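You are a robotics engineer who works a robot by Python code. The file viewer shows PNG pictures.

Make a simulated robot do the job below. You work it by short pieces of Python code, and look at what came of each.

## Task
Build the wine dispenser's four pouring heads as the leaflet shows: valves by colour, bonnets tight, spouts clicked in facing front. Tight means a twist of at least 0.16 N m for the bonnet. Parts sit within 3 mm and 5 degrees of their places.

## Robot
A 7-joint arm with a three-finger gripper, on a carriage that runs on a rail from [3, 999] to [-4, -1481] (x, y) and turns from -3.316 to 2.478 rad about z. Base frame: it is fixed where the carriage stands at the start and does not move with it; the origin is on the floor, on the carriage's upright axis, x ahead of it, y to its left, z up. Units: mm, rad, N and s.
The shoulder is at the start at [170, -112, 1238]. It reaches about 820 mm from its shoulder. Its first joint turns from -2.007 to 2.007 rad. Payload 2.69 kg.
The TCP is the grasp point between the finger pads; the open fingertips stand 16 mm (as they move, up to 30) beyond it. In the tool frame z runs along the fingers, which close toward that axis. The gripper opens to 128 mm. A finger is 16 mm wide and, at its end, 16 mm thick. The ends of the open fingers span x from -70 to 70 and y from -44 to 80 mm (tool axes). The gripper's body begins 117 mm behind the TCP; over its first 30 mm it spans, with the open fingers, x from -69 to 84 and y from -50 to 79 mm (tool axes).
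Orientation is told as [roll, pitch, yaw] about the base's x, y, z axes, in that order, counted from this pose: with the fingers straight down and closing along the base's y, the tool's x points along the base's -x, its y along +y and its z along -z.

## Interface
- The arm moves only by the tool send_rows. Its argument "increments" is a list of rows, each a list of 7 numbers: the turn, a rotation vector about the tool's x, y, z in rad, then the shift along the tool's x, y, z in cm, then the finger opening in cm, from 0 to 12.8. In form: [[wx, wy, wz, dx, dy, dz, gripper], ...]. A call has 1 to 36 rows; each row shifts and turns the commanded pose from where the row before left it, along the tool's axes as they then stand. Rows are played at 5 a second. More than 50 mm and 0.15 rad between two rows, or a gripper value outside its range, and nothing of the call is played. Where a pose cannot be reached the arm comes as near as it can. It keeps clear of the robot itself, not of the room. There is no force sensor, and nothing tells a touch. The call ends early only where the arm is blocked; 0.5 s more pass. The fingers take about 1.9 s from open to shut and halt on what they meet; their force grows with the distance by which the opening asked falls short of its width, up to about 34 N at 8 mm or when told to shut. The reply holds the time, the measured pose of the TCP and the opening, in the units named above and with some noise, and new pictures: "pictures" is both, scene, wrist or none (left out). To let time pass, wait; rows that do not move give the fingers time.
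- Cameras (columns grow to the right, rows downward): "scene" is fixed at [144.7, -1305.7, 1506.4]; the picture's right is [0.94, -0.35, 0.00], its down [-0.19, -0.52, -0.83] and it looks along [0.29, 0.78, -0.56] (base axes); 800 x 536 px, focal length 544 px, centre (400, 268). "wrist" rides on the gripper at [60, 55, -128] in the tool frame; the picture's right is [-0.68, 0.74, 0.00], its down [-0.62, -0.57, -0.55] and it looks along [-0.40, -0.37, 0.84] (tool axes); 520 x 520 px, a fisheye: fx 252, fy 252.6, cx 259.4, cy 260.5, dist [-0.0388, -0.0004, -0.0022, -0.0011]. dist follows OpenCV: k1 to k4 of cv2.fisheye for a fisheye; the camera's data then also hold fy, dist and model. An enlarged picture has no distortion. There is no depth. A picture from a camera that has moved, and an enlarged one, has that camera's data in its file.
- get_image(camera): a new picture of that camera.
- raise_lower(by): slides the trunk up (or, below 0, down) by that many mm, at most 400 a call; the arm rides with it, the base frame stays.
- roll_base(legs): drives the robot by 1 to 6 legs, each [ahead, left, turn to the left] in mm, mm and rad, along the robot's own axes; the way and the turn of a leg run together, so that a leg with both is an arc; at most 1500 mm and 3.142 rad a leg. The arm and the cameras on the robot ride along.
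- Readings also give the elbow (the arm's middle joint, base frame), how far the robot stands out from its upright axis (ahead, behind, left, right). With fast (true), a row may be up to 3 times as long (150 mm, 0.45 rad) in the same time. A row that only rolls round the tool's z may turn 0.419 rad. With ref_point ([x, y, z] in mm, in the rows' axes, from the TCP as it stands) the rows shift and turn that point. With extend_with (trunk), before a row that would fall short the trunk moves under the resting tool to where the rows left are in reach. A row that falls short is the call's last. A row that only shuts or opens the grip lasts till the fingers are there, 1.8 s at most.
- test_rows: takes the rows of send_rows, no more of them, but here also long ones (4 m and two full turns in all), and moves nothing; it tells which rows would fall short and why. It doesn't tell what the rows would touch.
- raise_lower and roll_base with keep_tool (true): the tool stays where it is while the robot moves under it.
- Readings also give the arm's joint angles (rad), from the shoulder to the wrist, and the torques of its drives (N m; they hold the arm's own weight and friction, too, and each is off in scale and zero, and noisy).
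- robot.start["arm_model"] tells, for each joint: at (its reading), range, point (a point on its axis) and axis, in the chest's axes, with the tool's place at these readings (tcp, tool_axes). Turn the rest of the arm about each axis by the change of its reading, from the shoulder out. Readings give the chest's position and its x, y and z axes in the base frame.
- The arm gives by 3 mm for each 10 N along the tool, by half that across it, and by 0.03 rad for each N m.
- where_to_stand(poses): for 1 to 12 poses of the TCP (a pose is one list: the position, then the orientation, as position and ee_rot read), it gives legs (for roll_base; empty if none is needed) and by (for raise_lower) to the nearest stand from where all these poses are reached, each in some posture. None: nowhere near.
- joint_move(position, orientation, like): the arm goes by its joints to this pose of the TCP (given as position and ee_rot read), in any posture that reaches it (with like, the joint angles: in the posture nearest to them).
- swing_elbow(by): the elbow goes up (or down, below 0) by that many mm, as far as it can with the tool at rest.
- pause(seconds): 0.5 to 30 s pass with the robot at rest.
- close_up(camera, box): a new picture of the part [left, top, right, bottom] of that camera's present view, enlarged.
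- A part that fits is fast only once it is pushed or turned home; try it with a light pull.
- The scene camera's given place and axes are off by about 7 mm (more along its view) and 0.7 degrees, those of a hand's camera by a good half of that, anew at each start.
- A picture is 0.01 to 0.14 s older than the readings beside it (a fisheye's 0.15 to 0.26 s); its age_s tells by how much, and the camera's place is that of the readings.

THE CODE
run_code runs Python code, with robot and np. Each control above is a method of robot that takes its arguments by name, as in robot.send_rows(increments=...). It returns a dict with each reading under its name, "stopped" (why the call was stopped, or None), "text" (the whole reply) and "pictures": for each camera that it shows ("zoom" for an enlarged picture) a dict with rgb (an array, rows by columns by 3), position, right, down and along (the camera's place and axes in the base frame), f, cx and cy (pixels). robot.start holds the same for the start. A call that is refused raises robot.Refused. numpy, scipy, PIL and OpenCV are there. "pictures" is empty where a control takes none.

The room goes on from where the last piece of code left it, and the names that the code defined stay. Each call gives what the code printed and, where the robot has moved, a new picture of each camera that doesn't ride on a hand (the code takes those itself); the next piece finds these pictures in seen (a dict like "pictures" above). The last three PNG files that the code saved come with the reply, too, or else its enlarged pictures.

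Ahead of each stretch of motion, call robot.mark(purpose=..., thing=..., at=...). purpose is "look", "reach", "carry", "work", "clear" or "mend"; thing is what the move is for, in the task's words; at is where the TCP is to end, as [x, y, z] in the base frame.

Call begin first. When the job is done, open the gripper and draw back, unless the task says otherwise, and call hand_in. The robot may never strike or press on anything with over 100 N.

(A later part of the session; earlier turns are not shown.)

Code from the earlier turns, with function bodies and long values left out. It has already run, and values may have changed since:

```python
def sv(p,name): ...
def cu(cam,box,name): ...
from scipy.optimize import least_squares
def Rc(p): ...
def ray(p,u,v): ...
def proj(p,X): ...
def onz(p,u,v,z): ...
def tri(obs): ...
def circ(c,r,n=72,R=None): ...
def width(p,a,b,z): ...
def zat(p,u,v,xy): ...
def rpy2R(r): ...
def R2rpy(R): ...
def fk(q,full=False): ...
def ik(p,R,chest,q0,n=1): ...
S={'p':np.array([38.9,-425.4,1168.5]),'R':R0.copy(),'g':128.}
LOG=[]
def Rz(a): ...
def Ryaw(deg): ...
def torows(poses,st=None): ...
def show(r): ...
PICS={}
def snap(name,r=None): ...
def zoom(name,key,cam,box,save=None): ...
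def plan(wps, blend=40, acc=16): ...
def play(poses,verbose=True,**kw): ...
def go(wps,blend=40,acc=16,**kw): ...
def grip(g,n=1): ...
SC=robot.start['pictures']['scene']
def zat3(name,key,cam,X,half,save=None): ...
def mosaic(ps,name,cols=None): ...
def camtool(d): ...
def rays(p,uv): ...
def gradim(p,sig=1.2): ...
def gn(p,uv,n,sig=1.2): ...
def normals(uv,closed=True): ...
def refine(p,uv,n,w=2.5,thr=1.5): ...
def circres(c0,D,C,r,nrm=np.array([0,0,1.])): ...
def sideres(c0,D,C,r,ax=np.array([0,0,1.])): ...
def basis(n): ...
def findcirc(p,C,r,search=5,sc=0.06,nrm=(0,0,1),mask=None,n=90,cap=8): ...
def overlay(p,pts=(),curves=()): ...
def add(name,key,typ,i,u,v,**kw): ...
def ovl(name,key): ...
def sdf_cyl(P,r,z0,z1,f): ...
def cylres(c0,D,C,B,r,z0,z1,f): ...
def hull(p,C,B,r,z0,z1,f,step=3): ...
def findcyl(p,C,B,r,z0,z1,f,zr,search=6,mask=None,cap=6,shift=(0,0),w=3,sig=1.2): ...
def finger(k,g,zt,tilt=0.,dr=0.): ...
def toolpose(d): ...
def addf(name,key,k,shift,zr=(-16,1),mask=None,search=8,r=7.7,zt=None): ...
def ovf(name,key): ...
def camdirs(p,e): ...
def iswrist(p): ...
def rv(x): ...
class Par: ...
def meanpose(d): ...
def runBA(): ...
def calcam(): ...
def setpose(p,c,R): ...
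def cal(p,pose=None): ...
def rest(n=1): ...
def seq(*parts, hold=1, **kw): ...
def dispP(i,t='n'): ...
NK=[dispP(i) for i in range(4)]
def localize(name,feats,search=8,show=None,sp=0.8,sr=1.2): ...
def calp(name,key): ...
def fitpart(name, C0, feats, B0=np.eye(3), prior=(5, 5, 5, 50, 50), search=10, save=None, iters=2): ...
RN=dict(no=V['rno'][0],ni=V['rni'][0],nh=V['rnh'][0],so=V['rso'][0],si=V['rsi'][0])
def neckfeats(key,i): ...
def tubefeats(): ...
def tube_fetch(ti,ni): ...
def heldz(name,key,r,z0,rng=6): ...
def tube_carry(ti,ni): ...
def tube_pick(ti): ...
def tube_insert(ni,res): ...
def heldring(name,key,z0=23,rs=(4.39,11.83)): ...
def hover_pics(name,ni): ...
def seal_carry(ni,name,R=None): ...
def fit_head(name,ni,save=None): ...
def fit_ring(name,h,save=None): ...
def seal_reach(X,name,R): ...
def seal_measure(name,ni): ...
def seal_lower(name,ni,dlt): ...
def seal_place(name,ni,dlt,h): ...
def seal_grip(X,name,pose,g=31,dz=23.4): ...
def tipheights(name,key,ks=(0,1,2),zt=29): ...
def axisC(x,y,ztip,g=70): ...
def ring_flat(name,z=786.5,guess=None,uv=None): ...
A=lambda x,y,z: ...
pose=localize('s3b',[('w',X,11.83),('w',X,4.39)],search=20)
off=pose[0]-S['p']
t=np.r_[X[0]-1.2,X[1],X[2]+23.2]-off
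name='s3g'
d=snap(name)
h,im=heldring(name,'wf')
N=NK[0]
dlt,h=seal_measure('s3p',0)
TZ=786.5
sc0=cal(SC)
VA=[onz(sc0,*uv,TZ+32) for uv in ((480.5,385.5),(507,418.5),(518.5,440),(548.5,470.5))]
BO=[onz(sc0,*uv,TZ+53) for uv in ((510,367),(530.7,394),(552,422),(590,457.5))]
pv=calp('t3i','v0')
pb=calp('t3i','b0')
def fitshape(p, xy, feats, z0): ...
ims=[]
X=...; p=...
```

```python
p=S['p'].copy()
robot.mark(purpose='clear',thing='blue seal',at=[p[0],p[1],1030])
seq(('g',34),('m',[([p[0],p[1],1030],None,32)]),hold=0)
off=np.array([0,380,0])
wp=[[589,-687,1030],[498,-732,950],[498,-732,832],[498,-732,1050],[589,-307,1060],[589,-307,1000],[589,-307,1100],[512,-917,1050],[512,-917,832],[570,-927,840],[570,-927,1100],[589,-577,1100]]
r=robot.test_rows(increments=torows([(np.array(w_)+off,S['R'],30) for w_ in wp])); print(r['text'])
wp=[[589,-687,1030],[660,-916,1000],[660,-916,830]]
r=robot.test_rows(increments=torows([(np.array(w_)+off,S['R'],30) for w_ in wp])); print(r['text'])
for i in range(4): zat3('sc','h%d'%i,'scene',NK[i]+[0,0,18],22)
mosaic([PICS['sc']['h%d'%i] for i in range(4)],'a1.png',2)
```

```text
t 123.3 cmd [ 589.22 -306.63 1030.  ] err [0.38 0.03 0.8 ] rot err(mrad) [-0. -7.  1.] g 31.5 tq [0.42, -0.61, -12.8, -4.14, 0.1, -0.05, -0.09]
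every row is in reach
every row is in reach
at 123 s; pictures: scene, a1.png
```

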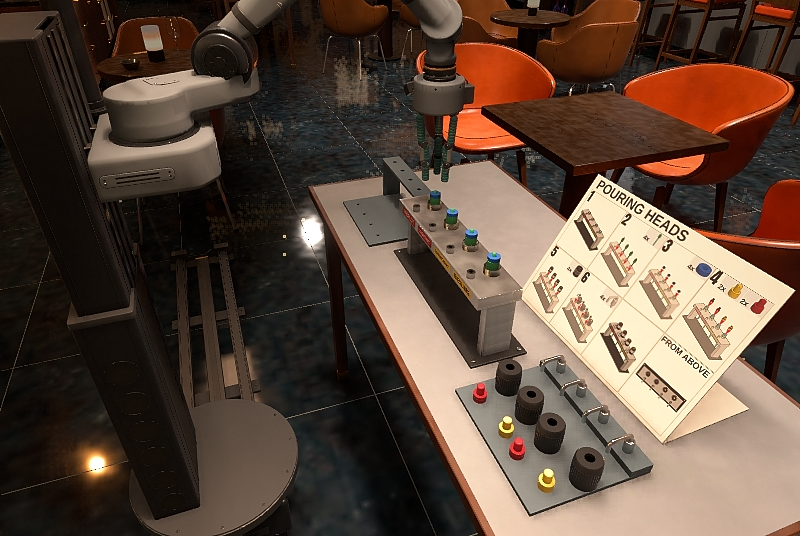

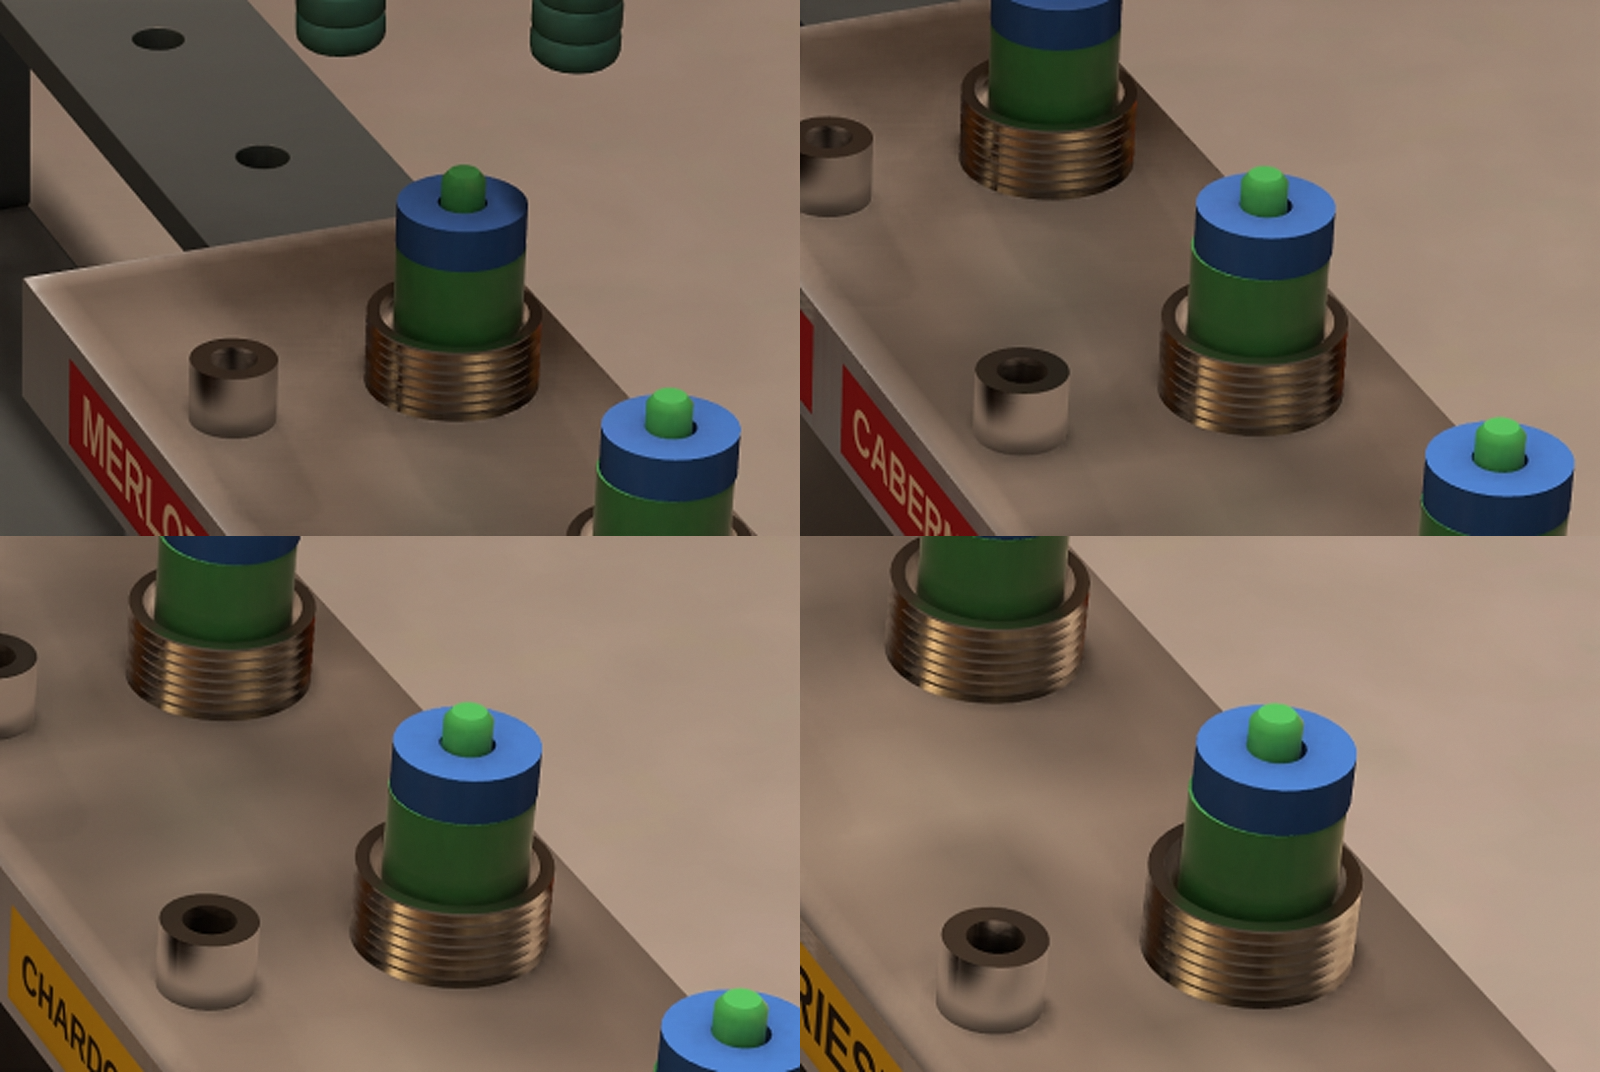

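```python
def nubpos(key,ni,z=971.9):
    p=cal(PICS['sc'][key]); X=np.r_[NK[ni][:2],z]
    e,_=findcirc(p,X,2.7,search=9,sc=0.12); D=rays(p,e)
    s=least_squares(lambda x:circres(p['position'],D,np.r_[x[:2],z],x[2]),np.r_[X[:2],2.7],loss='cauchy',f_scale=.1)
    e2,_=findcirc(p,X-[0,0,7],11.83,search=9,sc=0.02); D2=rays(p,e2)
    s2=least_squares(lambda x:circres(p['position'],D2,np.r_[x[:2],z-7],11.83),X[:2],loss='cauchy',f_scale=.1)
    print(ni,'nub',s.x[:2]-NK[ni][:2],s.x[2],'seal',s2.x-NK[ni][:2]); return s.x[:2],s2.x
NUB=[nubpos('h%d'%i,i) for i in range(4)]
ch0=np.mean([l['r']['chest position'] for l in LOG[-25:]],0); print(ch0)
X=VA[0]; robot.mark(purpose='reach',thing='red valve',at=[X[0],X[1],832])
r=robot.roll_base(legs=[[0,-380,0]]); show(r); print(r['chest axes'])
S['p']=S['p']+np.r_[(np.array(r['chest position'])-ch0)[:2],0]; print(S['p'])
```

```text
0 nub [ 0.01 -1.88] 2.821273698018271 seal [ 0.7  -0.08]
1 nub [-0.58 -1.92] 2.7997723805565697 seal [ 0.68 -0.28]
2 nub [-0.6  -1.61] 2.803331109062259 seal [ 0.42 -0.02]
3 nub [-0.1  -1.31] 2.7952530272327794 seal [ 1.17 -0.02]
[  -0.94 -260.3  1258.78]
t 126.1 pos [588.7, -690.4, 1029.5] rot [0.003, -0.004, -0.523] g 31.5 stop None
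  q [-0.393, 0.661, 0.705, 1.682, -0.23, 0.874, 0.023] tq [0.22, -0.76, -13.21, -3.97, 0.22, -0.08, -0.15] chest [-1.5, -644.6, 1259.1]
[[1.0, -0.0001, 0.0], [0.0001, 1.0, 0.0004], [0.0, -0.0004, 1.0]]
[ 588.66 -690.93 1030.  ]
at 126 s; pictures: scene
```

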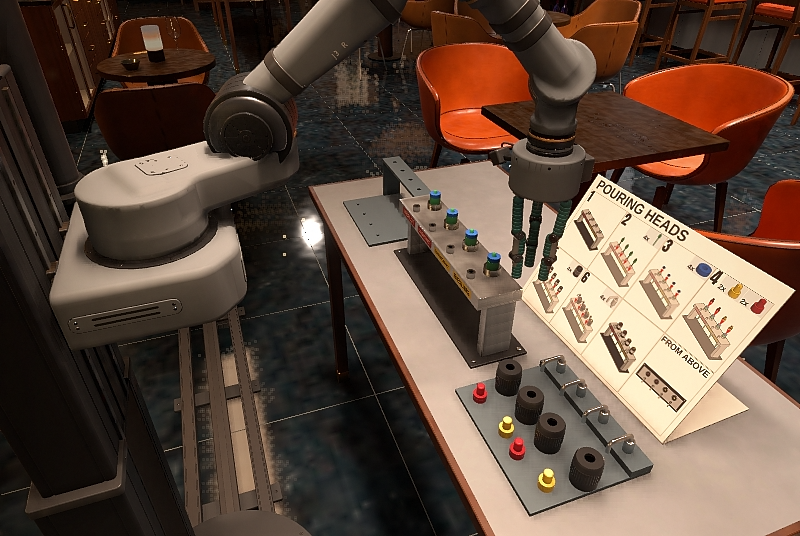

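```python
NUB=[nubpos('h%d'%i,i,970.9)[0] for i in range(4)]
LOG.append({'r':r,'cmd':(S['p'].copy(),S['R'].copy(),S['g'])})
d=snap('pa'); sv(d['wrist'],'a2.png')
zat3('pa','sp0','wrist',[640,-735,815],36); zat3('pa','sp1','wrist',[640,-795,815],36); zat3('pa','sp2','wrist',[640,-885,815],36); zat3('pa','n3','wrist',NK[3]+[-15,0,0],45)
mosaic([d[k] for k in('sp0','sp1','sp2','n3')],'a3.png',2)
RV=Ryaw(-30)
def valve_hover(name,X):
    d=snap(name); zat3(name,'w','wrist',X+[0,0,14],42); zat3(name,'sc','scene',X+[0,0,30],30)
    pose=localize(name,[('w',X+[0,0,13.9],11.75,{'search':16}),('w',X+[0,0,32],5.5,{'search':16})])
    mosaic([overlay(d['w'],[e for _,e in d['locE']]),d['sc']],'a1.png'); return pose
seq(('m',[([X[0]+10,X[1]+3,990],RV,28),([X[0],X[1],930],None,26),([X[0],X[1],866],None,26)],[40,20]),hold=2)
pose=valve_hover('v0h',X)
```

```text
0 nub [ 0.85 -0.01] 2.826596821881102 seal [1.53 1.76]
1 nub [ 0.26 -0.22] 2.805112532634988 seal [1.51 1.4 ]
2 nub [ 0.24 -0.08] 2.8074672943310115 seal [1.25 1.49]
3 nub [0.74 0.05] 2.7986611135998305 seal [2.   1.33]
t 128.2 cmd [ 498.26 -732.56  866.  ] err [ 0.34  2.16 -1.5 ] rot err(mrad) [-4. -6. -0.] g 26.1 tq [-0.25, -0.08, -13.02, -0.89, 0.1, -0.21, -0.08]
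loc: shift [ 0.21 -0.46  0.68] rot [-0.37 -0.22  0.  ] rms 0.14 [53, 47] pose-cmd [ 0.89  1.46 -0.6 ] [-3.1 -6.4 -0.6]
at 128 s; pictures: scene, a2.png, a3.png, a1.png
```

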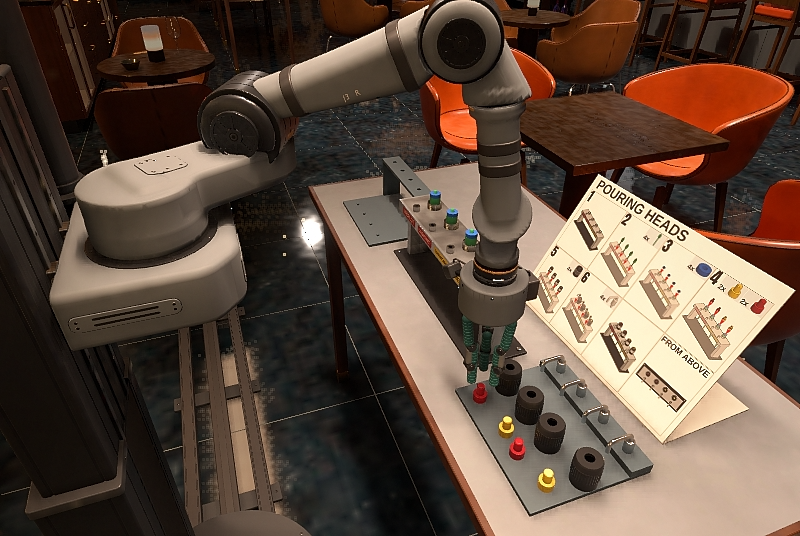

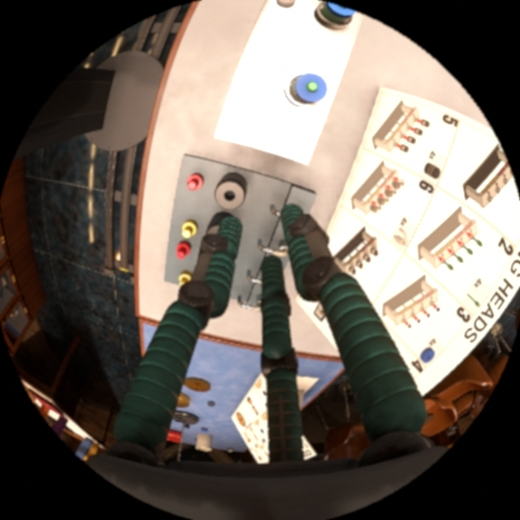

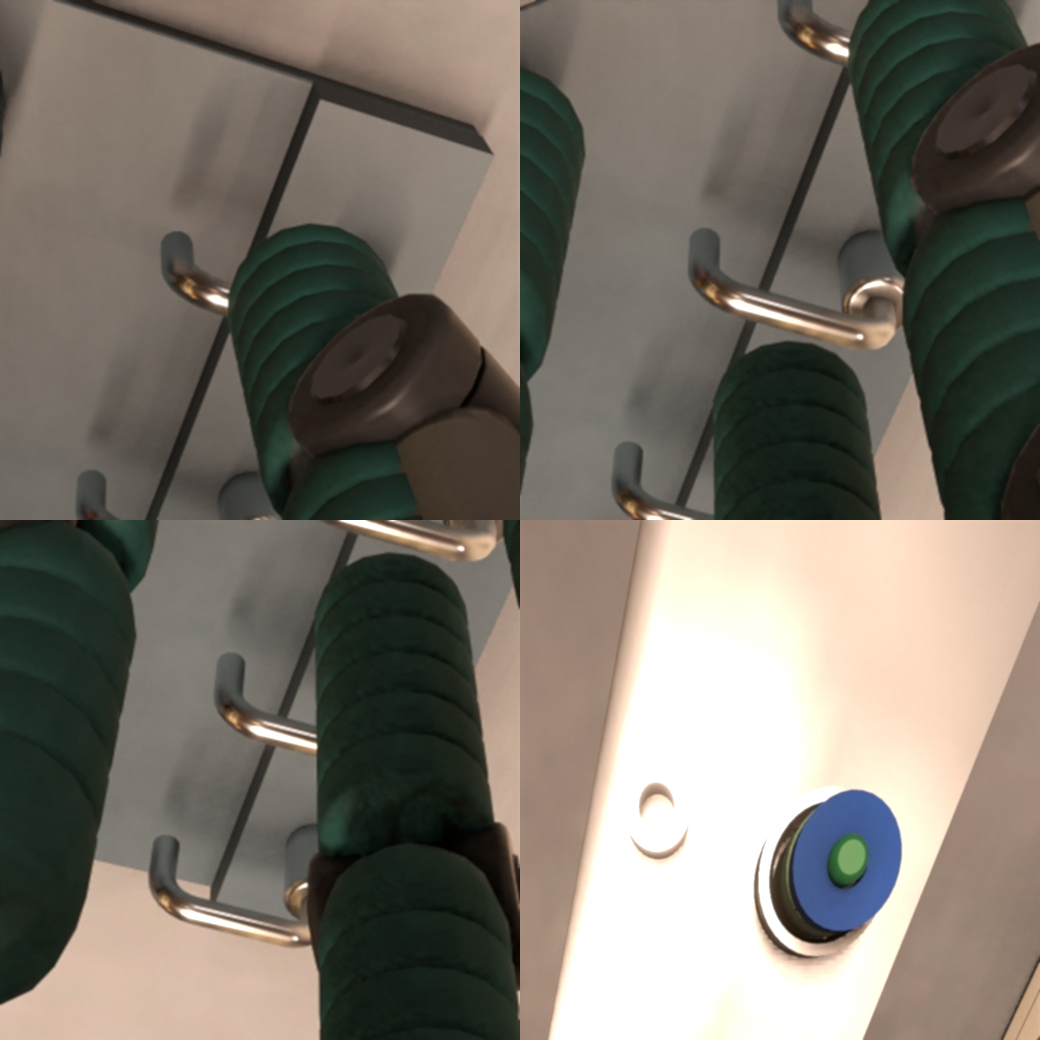

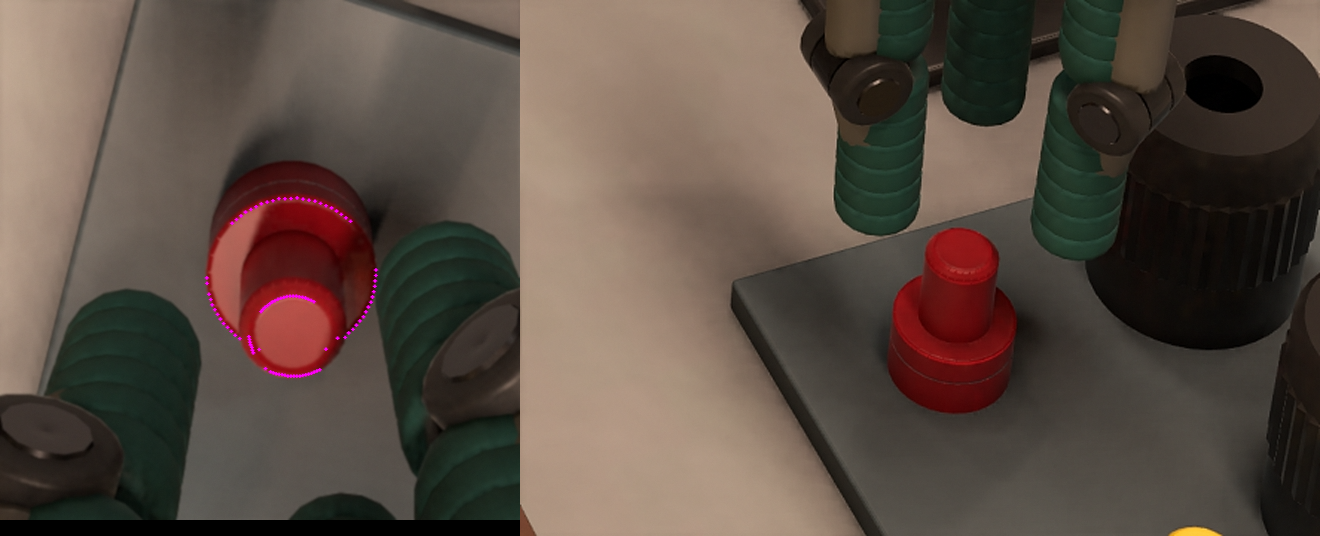

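```python
def valve_grip(name,X,pose):
    off=pose[0]-S['p']; t=np.r_[X[:2],832.5]-off-(pose[1]@[0,0,22.])*[1,1,0]; assert np.linalg.norm(off)<5
    seq(('m',[(t+[0,0,20],None,24,18),(t,None,24,12)],5),('w',1),('g',8),hold=2)
    d=snap(name); zoom(name,'wf','wrist',[215,180,305,270]); zat3(name,'sc','scene',X+[0,0,30],30)
    mosaic([d['wf'],d['sc']],'a1.png'); assert abs(d['g']-13.3)<1.6
def valve_carry(name,ni,col):
    p=S['p'].copy(); N=np.r_[NUB[ni],0]; robot.mark(purpose='carry',thing=col+' valve',at=[N[0],N[1],1011])
    y1=max(p[1]+30,min(-690,N[1]-90))
    seq(('m',[([p[0],p[1],900],None,8),([p[0]+25,y1,1046],None,8),([N[0]-.5,N[1]-25,1046],None,8),([N[0]-.5,N[1],1032],None,8)],[40,50,12]),hold=2)
    return hover_pics(name,ni)
valve_grip('v0g',VA[0],pose)
d=valve_carry('v0p',0,'red')
mosaic([d['wf'],d['wn'],d['sc']],'a2.png')
```

```text
t 130.5 cmd [ 497.23 -733.95  833.1 ] err [1.57 1.65 0.4 ] rot err(mrad) [-3. -3.  2.] g 14.2 tq [0.06, -0.49, -12.92, -0.76, 0.09, -0.13, -0.09]
t 134.4 cmd [ 589.74 -307.06 1032.  ] err [-1.14  2.26 -0.2 ] rot err(mrad) [-2. -6.  2.] g 14.2 tq [-0.08, -0.09, -16.0, -4.39, 0.18, -0.23, -0.12]
at 134 s; pictures: scene, a1.png, a2.png
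```

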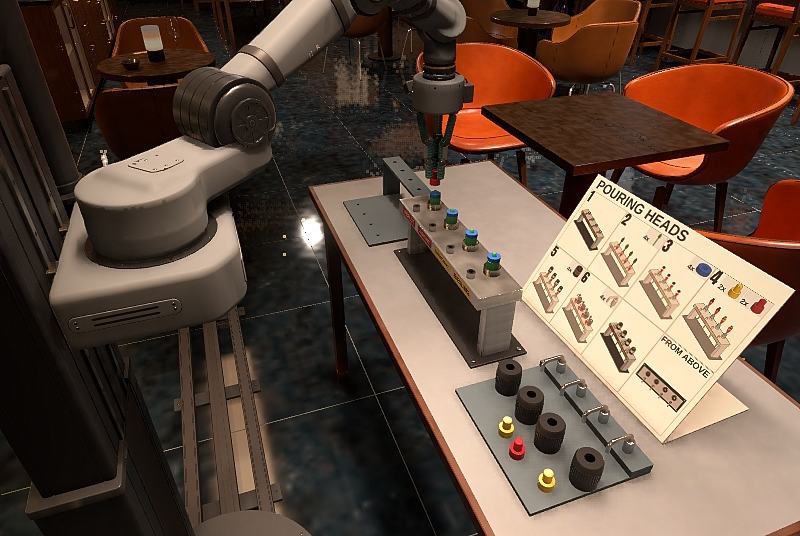

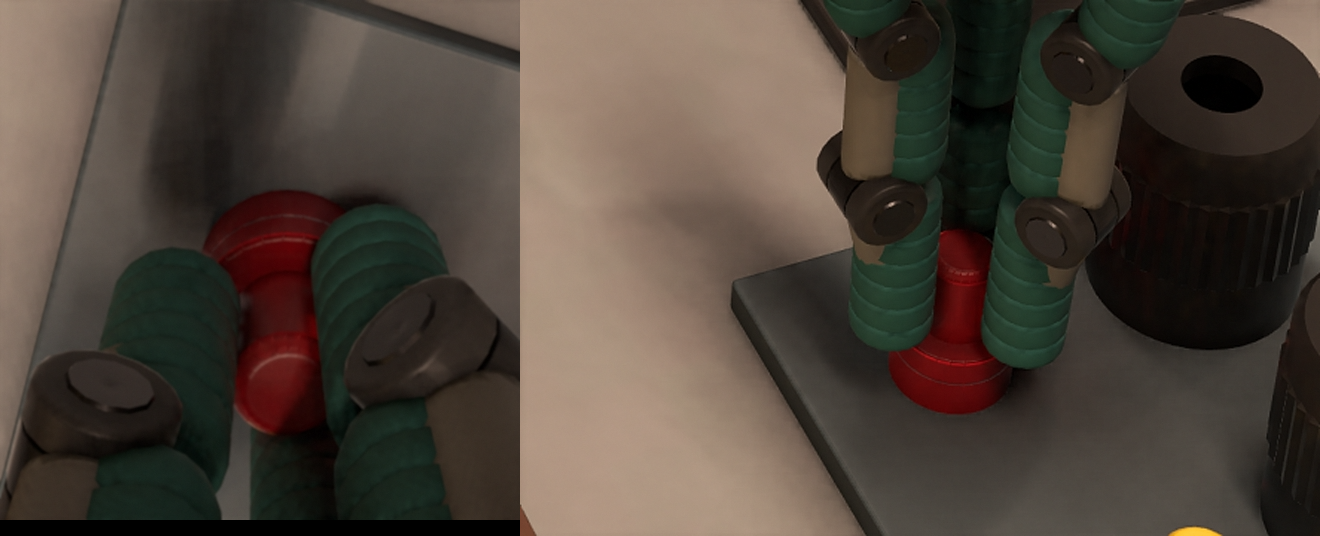

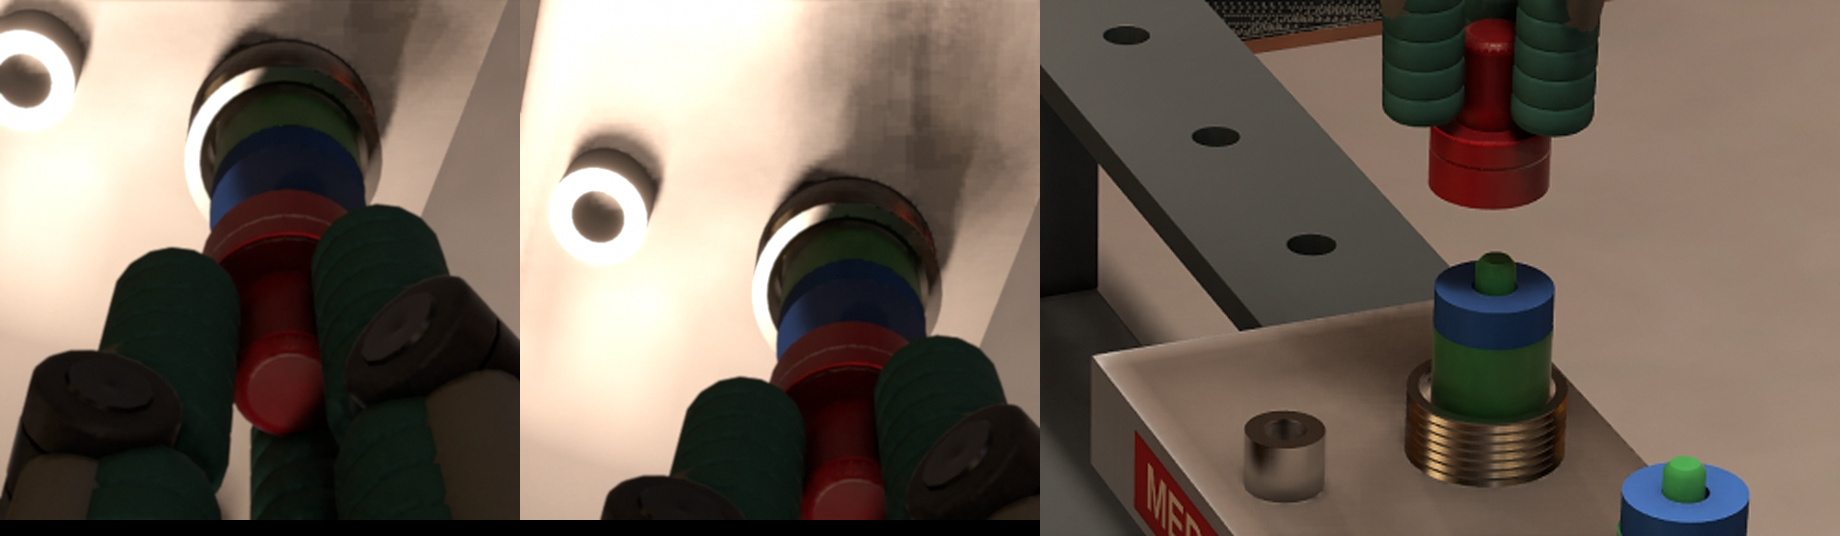

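```python
def valve_measure(name,ni):
    pose=localize(name,[('wn',NK[ni],RN['no']),('wn',dispP(ni,'s'),RN['si']),('wn',dispP(ni,'s'),RN['so'])],search=10)
    C0=pose[0]+pose[1]@[0,0,46.]
    C,B=fitpart(name,C0,[('sc','cyl',(11.95,0,14,.4),(-1,11)),('wf','cyl',(11.95,0,14,.4),(-1,.3),{'mask':lambda uv:(uv[:,0]<335)&(uv[:,0]>215)}),('wf','cyl',(6.95,0,32,1.5),(30,33),{'mask':lambda uv:(uv[:,0]<315)})],prior=(1.5,1.5,1.5,6,6),search=7,save='a3.png')
    dl=C-np.r_[NUB[ni],964.9]; print('valve bottom - nub',dl,'by hand pose',C0-np.r_[NUB[ni],964.9]); return dl
dl=valve_measure('v0p',0)
```

```text
loc: shift [ 0.68 -0.69 -0.23] rot [ 0.13 -0.53 -0.52] rms 0.135 [65, 90, 85] pose-cmd [-1.1   1.2  -0.55] [-1.4 -5.5  0.5]
part [ 588.88 -305.86  986.57] axis lean(mrad) [-15.2  20.4] med res 0.049 [81, 44, 29]
valve bottom - nub [-1.36  1.2  21.67] by hand pose [-1.35  1.14 20.55]
at 134 s; pictures: a3.png
```

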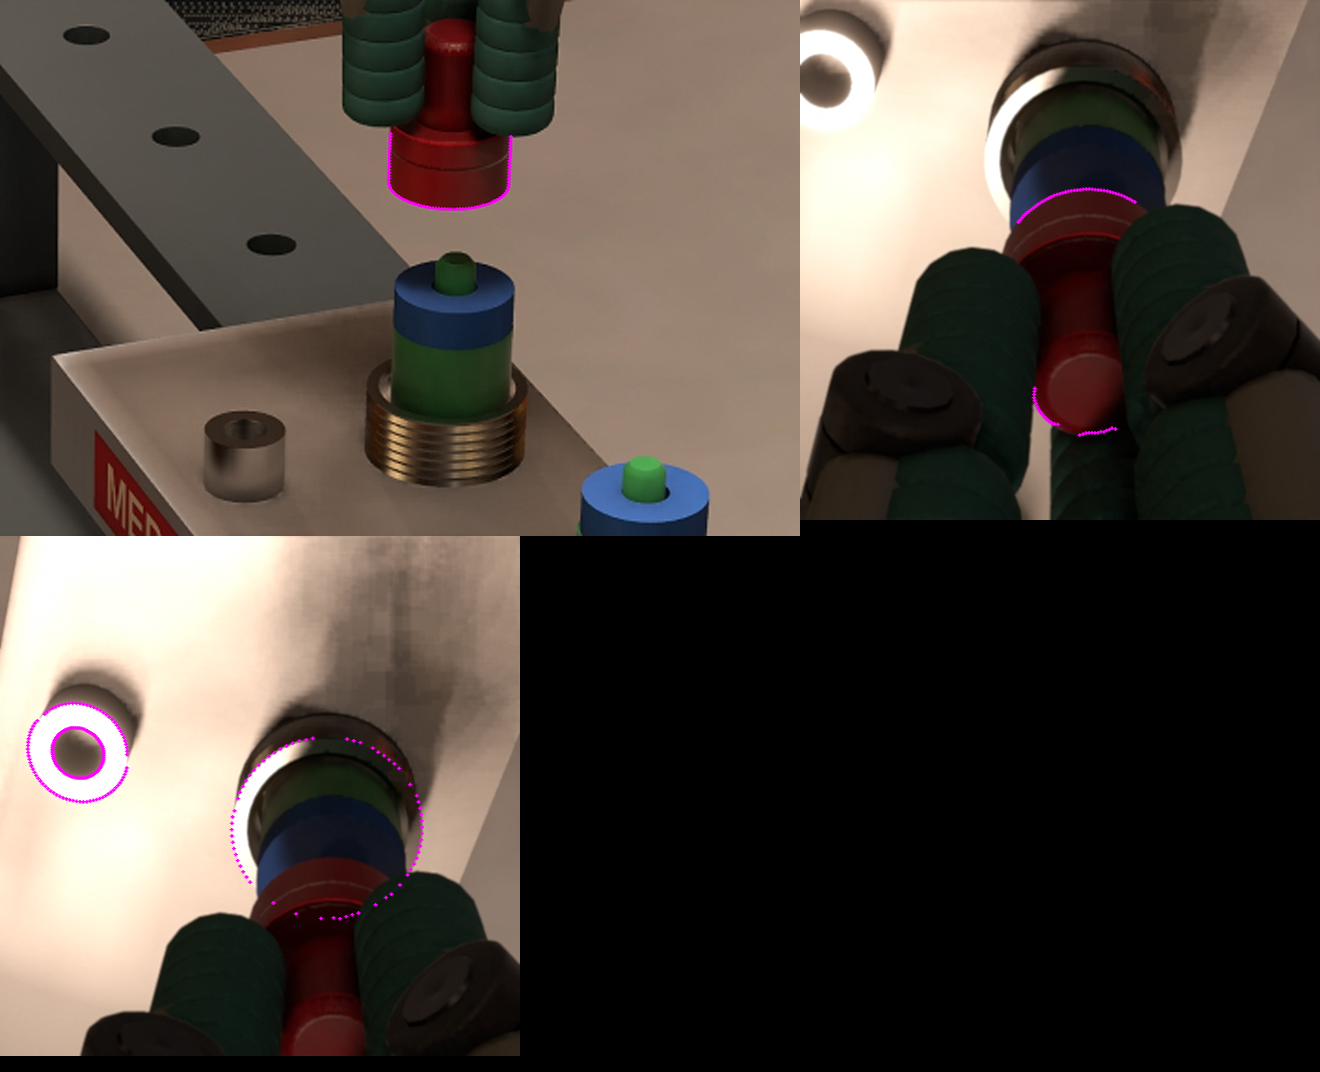

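```python
def valve_place(nm,ni,dl):
    if np.linalg.norm(dl[:2])>1.0:
        a=S['p'][:2]-dl[:2]; z=S['p'][2]
        seq(('m',[([*a,z-(dl[2]-9)*.6],None,8,10),([*a,z-(dl[2]-9)],None,8,8)],3),hold=2)
        hover_pics(nm+'q',ni); dl=valve_measure(nm+'q',ni); assert np.linalg.norm(dl[:2])<1.3
    a=S['p'][:2]-dl[:2]; z=S['p'][2]
    seq(('m',[([*a,z-(dl[2]-7.5)],None,8,7),([*a,z-dl[2]-0.8],None,8,5)],1),hold=2)
    d=hover_pics(nm+'s',ni); dl=valve_measure(nm+'s',ni); mosaic([d['wf'],d['sc']],'a3.png')
    assert abs(dl[2])<1.2 and np.linalg.norm(dl[:2])<1.8
valve_place('v0',0,dl)
```

```text
t 135.3 cmd [ 591.1  -308.26 1019.33] err [-0.8   1.96 -0.13] rot err(mrad) [-3. -3.  2.] g 14.2 tq [-0.08, -0.36, -16.13, -4.36, 0.14, -0.2, -0.07]
loc: shift [-0.9  -0.5  -0.73] rot [0.08 0.1  0.58] rms 0.143 [60, 90, 62] pose-cmd [-1.12  1.55 -1.35] [-2.  -3.4  1.2]
part [ 590.48 -306.8   972.55] axis lean(mrad) [-14.   10.5] med res 0.124 [81, 45, 29]
valve bottom - nub [0.24 0.26 7.65] by hand pose [-0.11  0.26  7.08]
t 136.4 cmd [ 590.85 -308.52 1010.87] err [-0.85  0.52 -0.07] rot err(mrad) [-3. -3.  2.] g 14.2 tq [0.18, -0.71, -15.64, -4.49, 0.1, -0.11, -0.09]
loc: shift [ 0.28 -0.63 -0.49] rot [ 0.1  -0.4  -0.16] rms 0.119 [55, 90, 85] pose-cmd [-0.68  0.82 -0.91] [-1.  -2.3  0.2]
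part [ 590.33 -307.77  964.78] axis lean(mrad) [-5.8 15.9] med res 0.078 [79, 44, 29]
valve bottom - nub [ 0.09 -0.71 -0.12] by hand pose [ 0.04 -0.69 -0.94]
at 136 s; pictures: scene, a3.png
```

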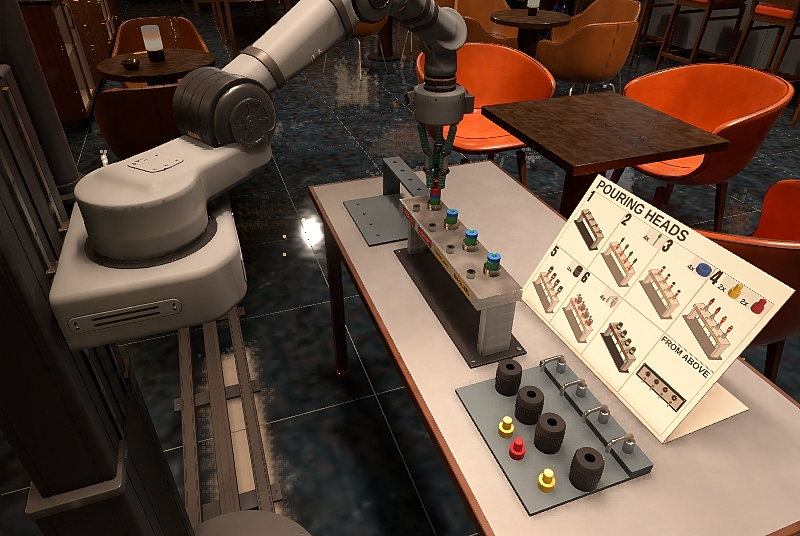

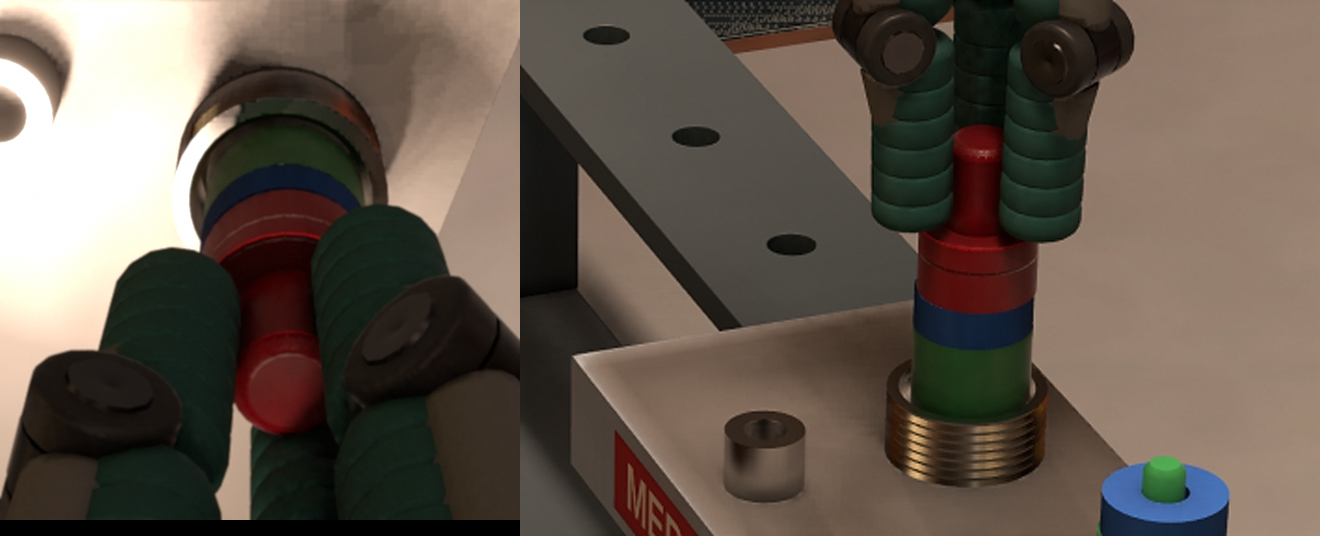

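```python
def valve_reach(name,X,col,pcol):
    p=S['p'].copy()
    robot.mark(purpose='clear',thing=pcol+' valve',at=[p[0],p[1],1045])
    seq(('g',26),hold=0,verbose=False)
    robot.mark(purpose='reach',thing=col+' valve',at=[X[0],X[1],832])
    seq(('m',[([p[0],p[1],1052],None,26),([X[0]+20,min(-700,X[1]+50),1025],RV,26),([X[0]-.8,X[1]-1,930],None,26),([X[0]-.8,X[1]-1,866],None,26)],[12,60,25]),hold=2)
    return valve_hover(name,X)
pose=valve_reach('v2h',VA[2],'red','red'); valve_grip('v2g',VA[2],pose)
valve_carry('v2p',1,'red'); dl=valve_measure('v2p',1)
```

```text
t 141.5 cmd [ 499.62 -855.01  866.  ] err [ 0.38  1.21 -0.1 ] rot err(mrad) [-1. -5. -1.] g 26.0 tq [-0.09, 0.12, -14.01, -1.71, 0.09, -0.18, -0.14]
loc: shift [-0.1  -0.23  0.03] rot [-0.53  0.15  0.  ] rms 0.174 [52, 56] pose-cmd [ 0.84  0.97 -0.48] [-1.4 -4.1 -1. ]
t 143.7 cmd [ 499.49 -854.95  832.98] err [ 1.11  0.15 -0.68] rot err(mrad) [-0. -1.  2.] g 13.1 tq [0.06, -0.5, -13.79, -1.6, 0.11, -0.1, -0.1]
t 147.6 cmd [ 588.97 -397.43 1032.  ] err [-1.77  0.53 -0.5 ] rot err(mrad) [-0. -1.  2.] g 13.1 tq [0.77, -0.63, -14.18, -4.56, 0.15, -0.05, -0.12]
loc: shift [ 0.34 -0.7  -0.63] rot [-0.08  0.13  0.8 ] rms 0.078 [56, 74, 37] pose-cmd [-1.47  0.45 -0.89] [-0.7 -1.8  1.5]
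part [ 587.09 -397.31  986.65] axis lean(mrad) [ 3.1 24.7] med res 0.059 [85, 43, 34]
valve bottom - nub [-2.38  0.12 21.75] by hand pose [-1.89  0.42 20.21]
at 148 s; pictures: scene, a1.png, a3.png
```

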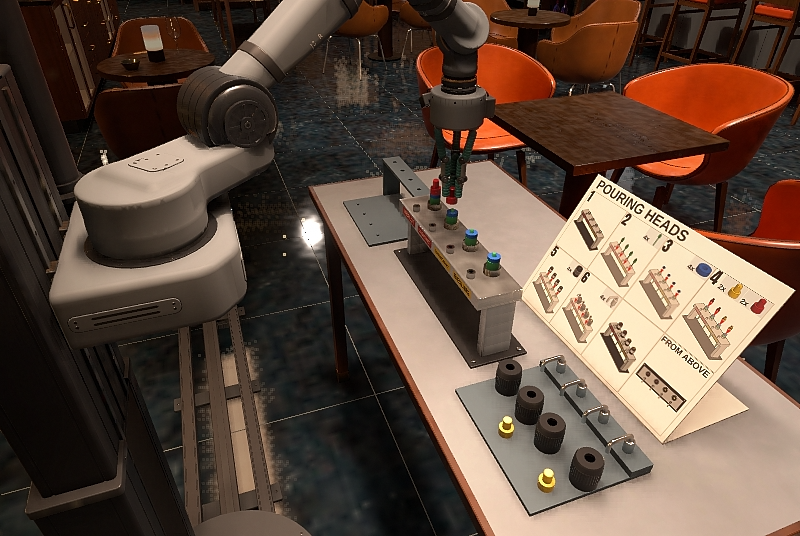

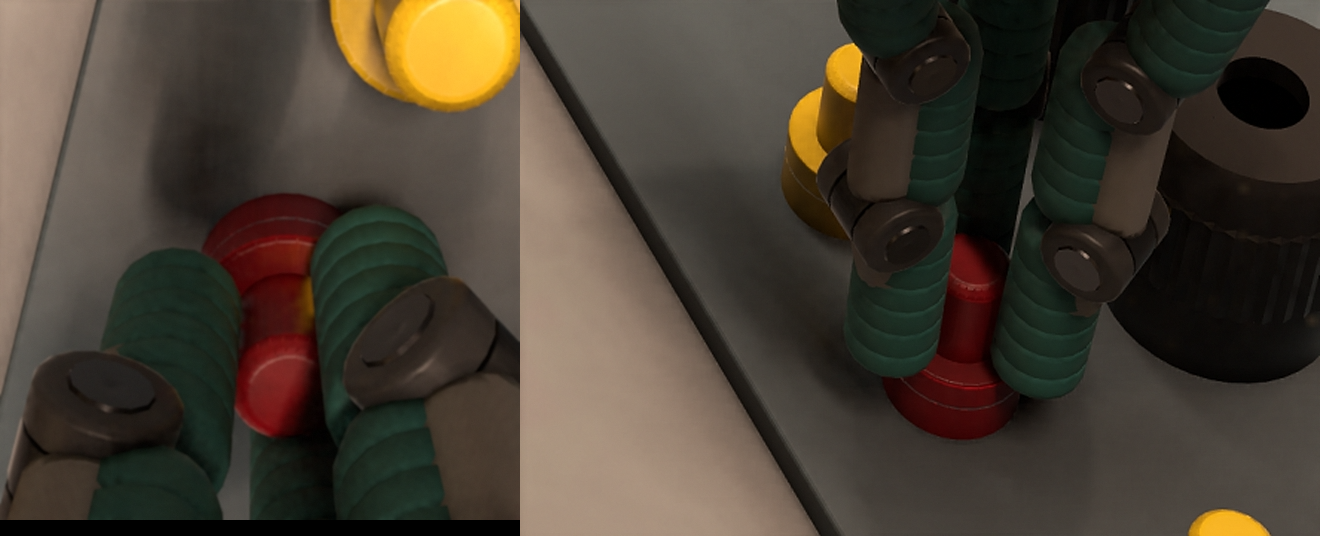

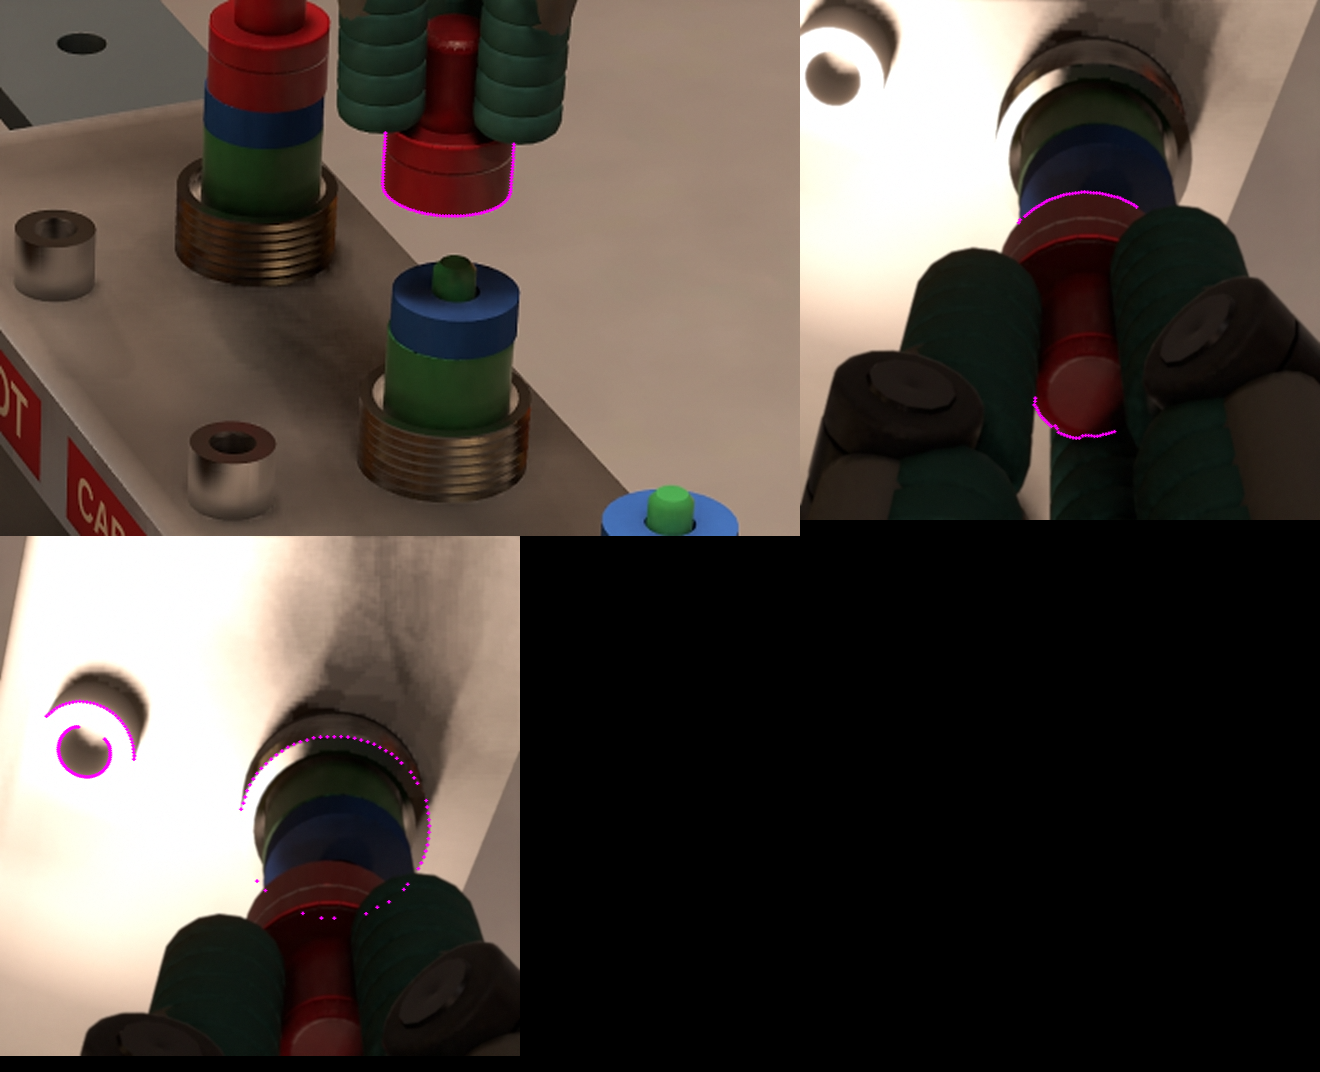

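```python
valve_place('v2',1,dl)
pose=valve_reach('v1h',VA[1],'yellow','red'); valve_grip('v1g',VA[1],pose)
valve_carry('v1p',2,'yellow'); dl=valve_measure('v1p',2)
```

```text
t 148.7 cmd [ 591.35 -397.55 1019.25] err [-1.55  0.85 -0.15] rot err(mrad) [ 0. -1. -1.] g 13.1 tq [-0.05, -0.37, -14.27, -4.25, 0.14, -0.21, -0.05]
loc: shift [ 0.66 -0.31 -1.05] rot [-0.01  0.24  2.  ] rms 0.079 [55, 77, 38] pose-cmd [-1.26  0.34 -0.97] [-0.4 -1.4  0.3]
part [ 590.04 -397.37  973.84] axis lean(mrad) [ 7.9 17.6] med res 0.067 [85, 44, 30]
valve bottom - nub [0.58 0.06 8.94] by hand pose [0.68 0.2  7.39]
t 149.8 cmd [ 590.78 -397.6  1009.51] err [-1.98  0.8  -0.11] rot err(mrad) [-0. -4.  1.] g 13.1 tq [0.04, -0.43, -14.23, -3.84, 0.04, -0.01, -0.11]
loc: shift [-0.15  0.73  0.48] rot [-0.06 -0.02  0.42] rms 0.102 [44, 86, 38] pose-cmd [-1.07  1.9   0.51] [-0.2 -3.4  1.2]
part [ 589.86 -396.17  964.84] axis lean(mrad) [-3.6 18.5] med res 0.052 [79, 44, 23]
valve bottom - nub [ 0.39  1.26 -0.06] by hand pose [ 0.4   1.72 -0.88]
t 154.3 cmd [ 503.84 -812.9   866.  ] err [ 0.16  0.7  -2.  ] rot err(mrad) [-1. -2.  1.] g 26.4 tq [-0.3, -0.05, -13.65, -1.35, 0.12, -0.2, -0.06]
loc: shift [ 0.74 -0.47 -1.98] rot [-1.58 -0.9  -0.  ] rms 0.165 [64, 54] pose-cmd [ 1.35 -0.27 -4.08] [-1.9 -2.7  0.3]
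t 156.6 cmd [ 503.23 -811.59  836.58] err [1.17 0.29 0.82] rot err(mrad) [ 1. -3. -3.] g 14.0 tq [0.07, -0.48, -13.53, -1.41, 0.09, -0.11, -0.08]
t 159.9 cmd [ 588.77 -487.45 1032.  ] err [ 0.23  0.95 -0.1 ] rot err(mrad) [ 1. -3. -3.] g 14.0 tq [0.42, -0.2, -13.76, -3.79, 0.2, -0.22, -0.14]
loc: shift [-0.54 -0.2  -0.9 ] rot [-0.01  0.45  1.53] rms 0.104 [63, 90, 37] pose-cmd [ 0.1   0.37 -0.65] [-0.1 -2.2 -0.4]
part [ 588.98 -486.81  982.69] axis lean(mrad) [ 8.5 -3.9] med res 0.072 [53, 44, 26]
valve bottom - nub [-0.29  0.64 17.79] by hand pose [-0.3   0.37 20.45]
at 160 s; pictures: scene, a1.png, a3.png
```

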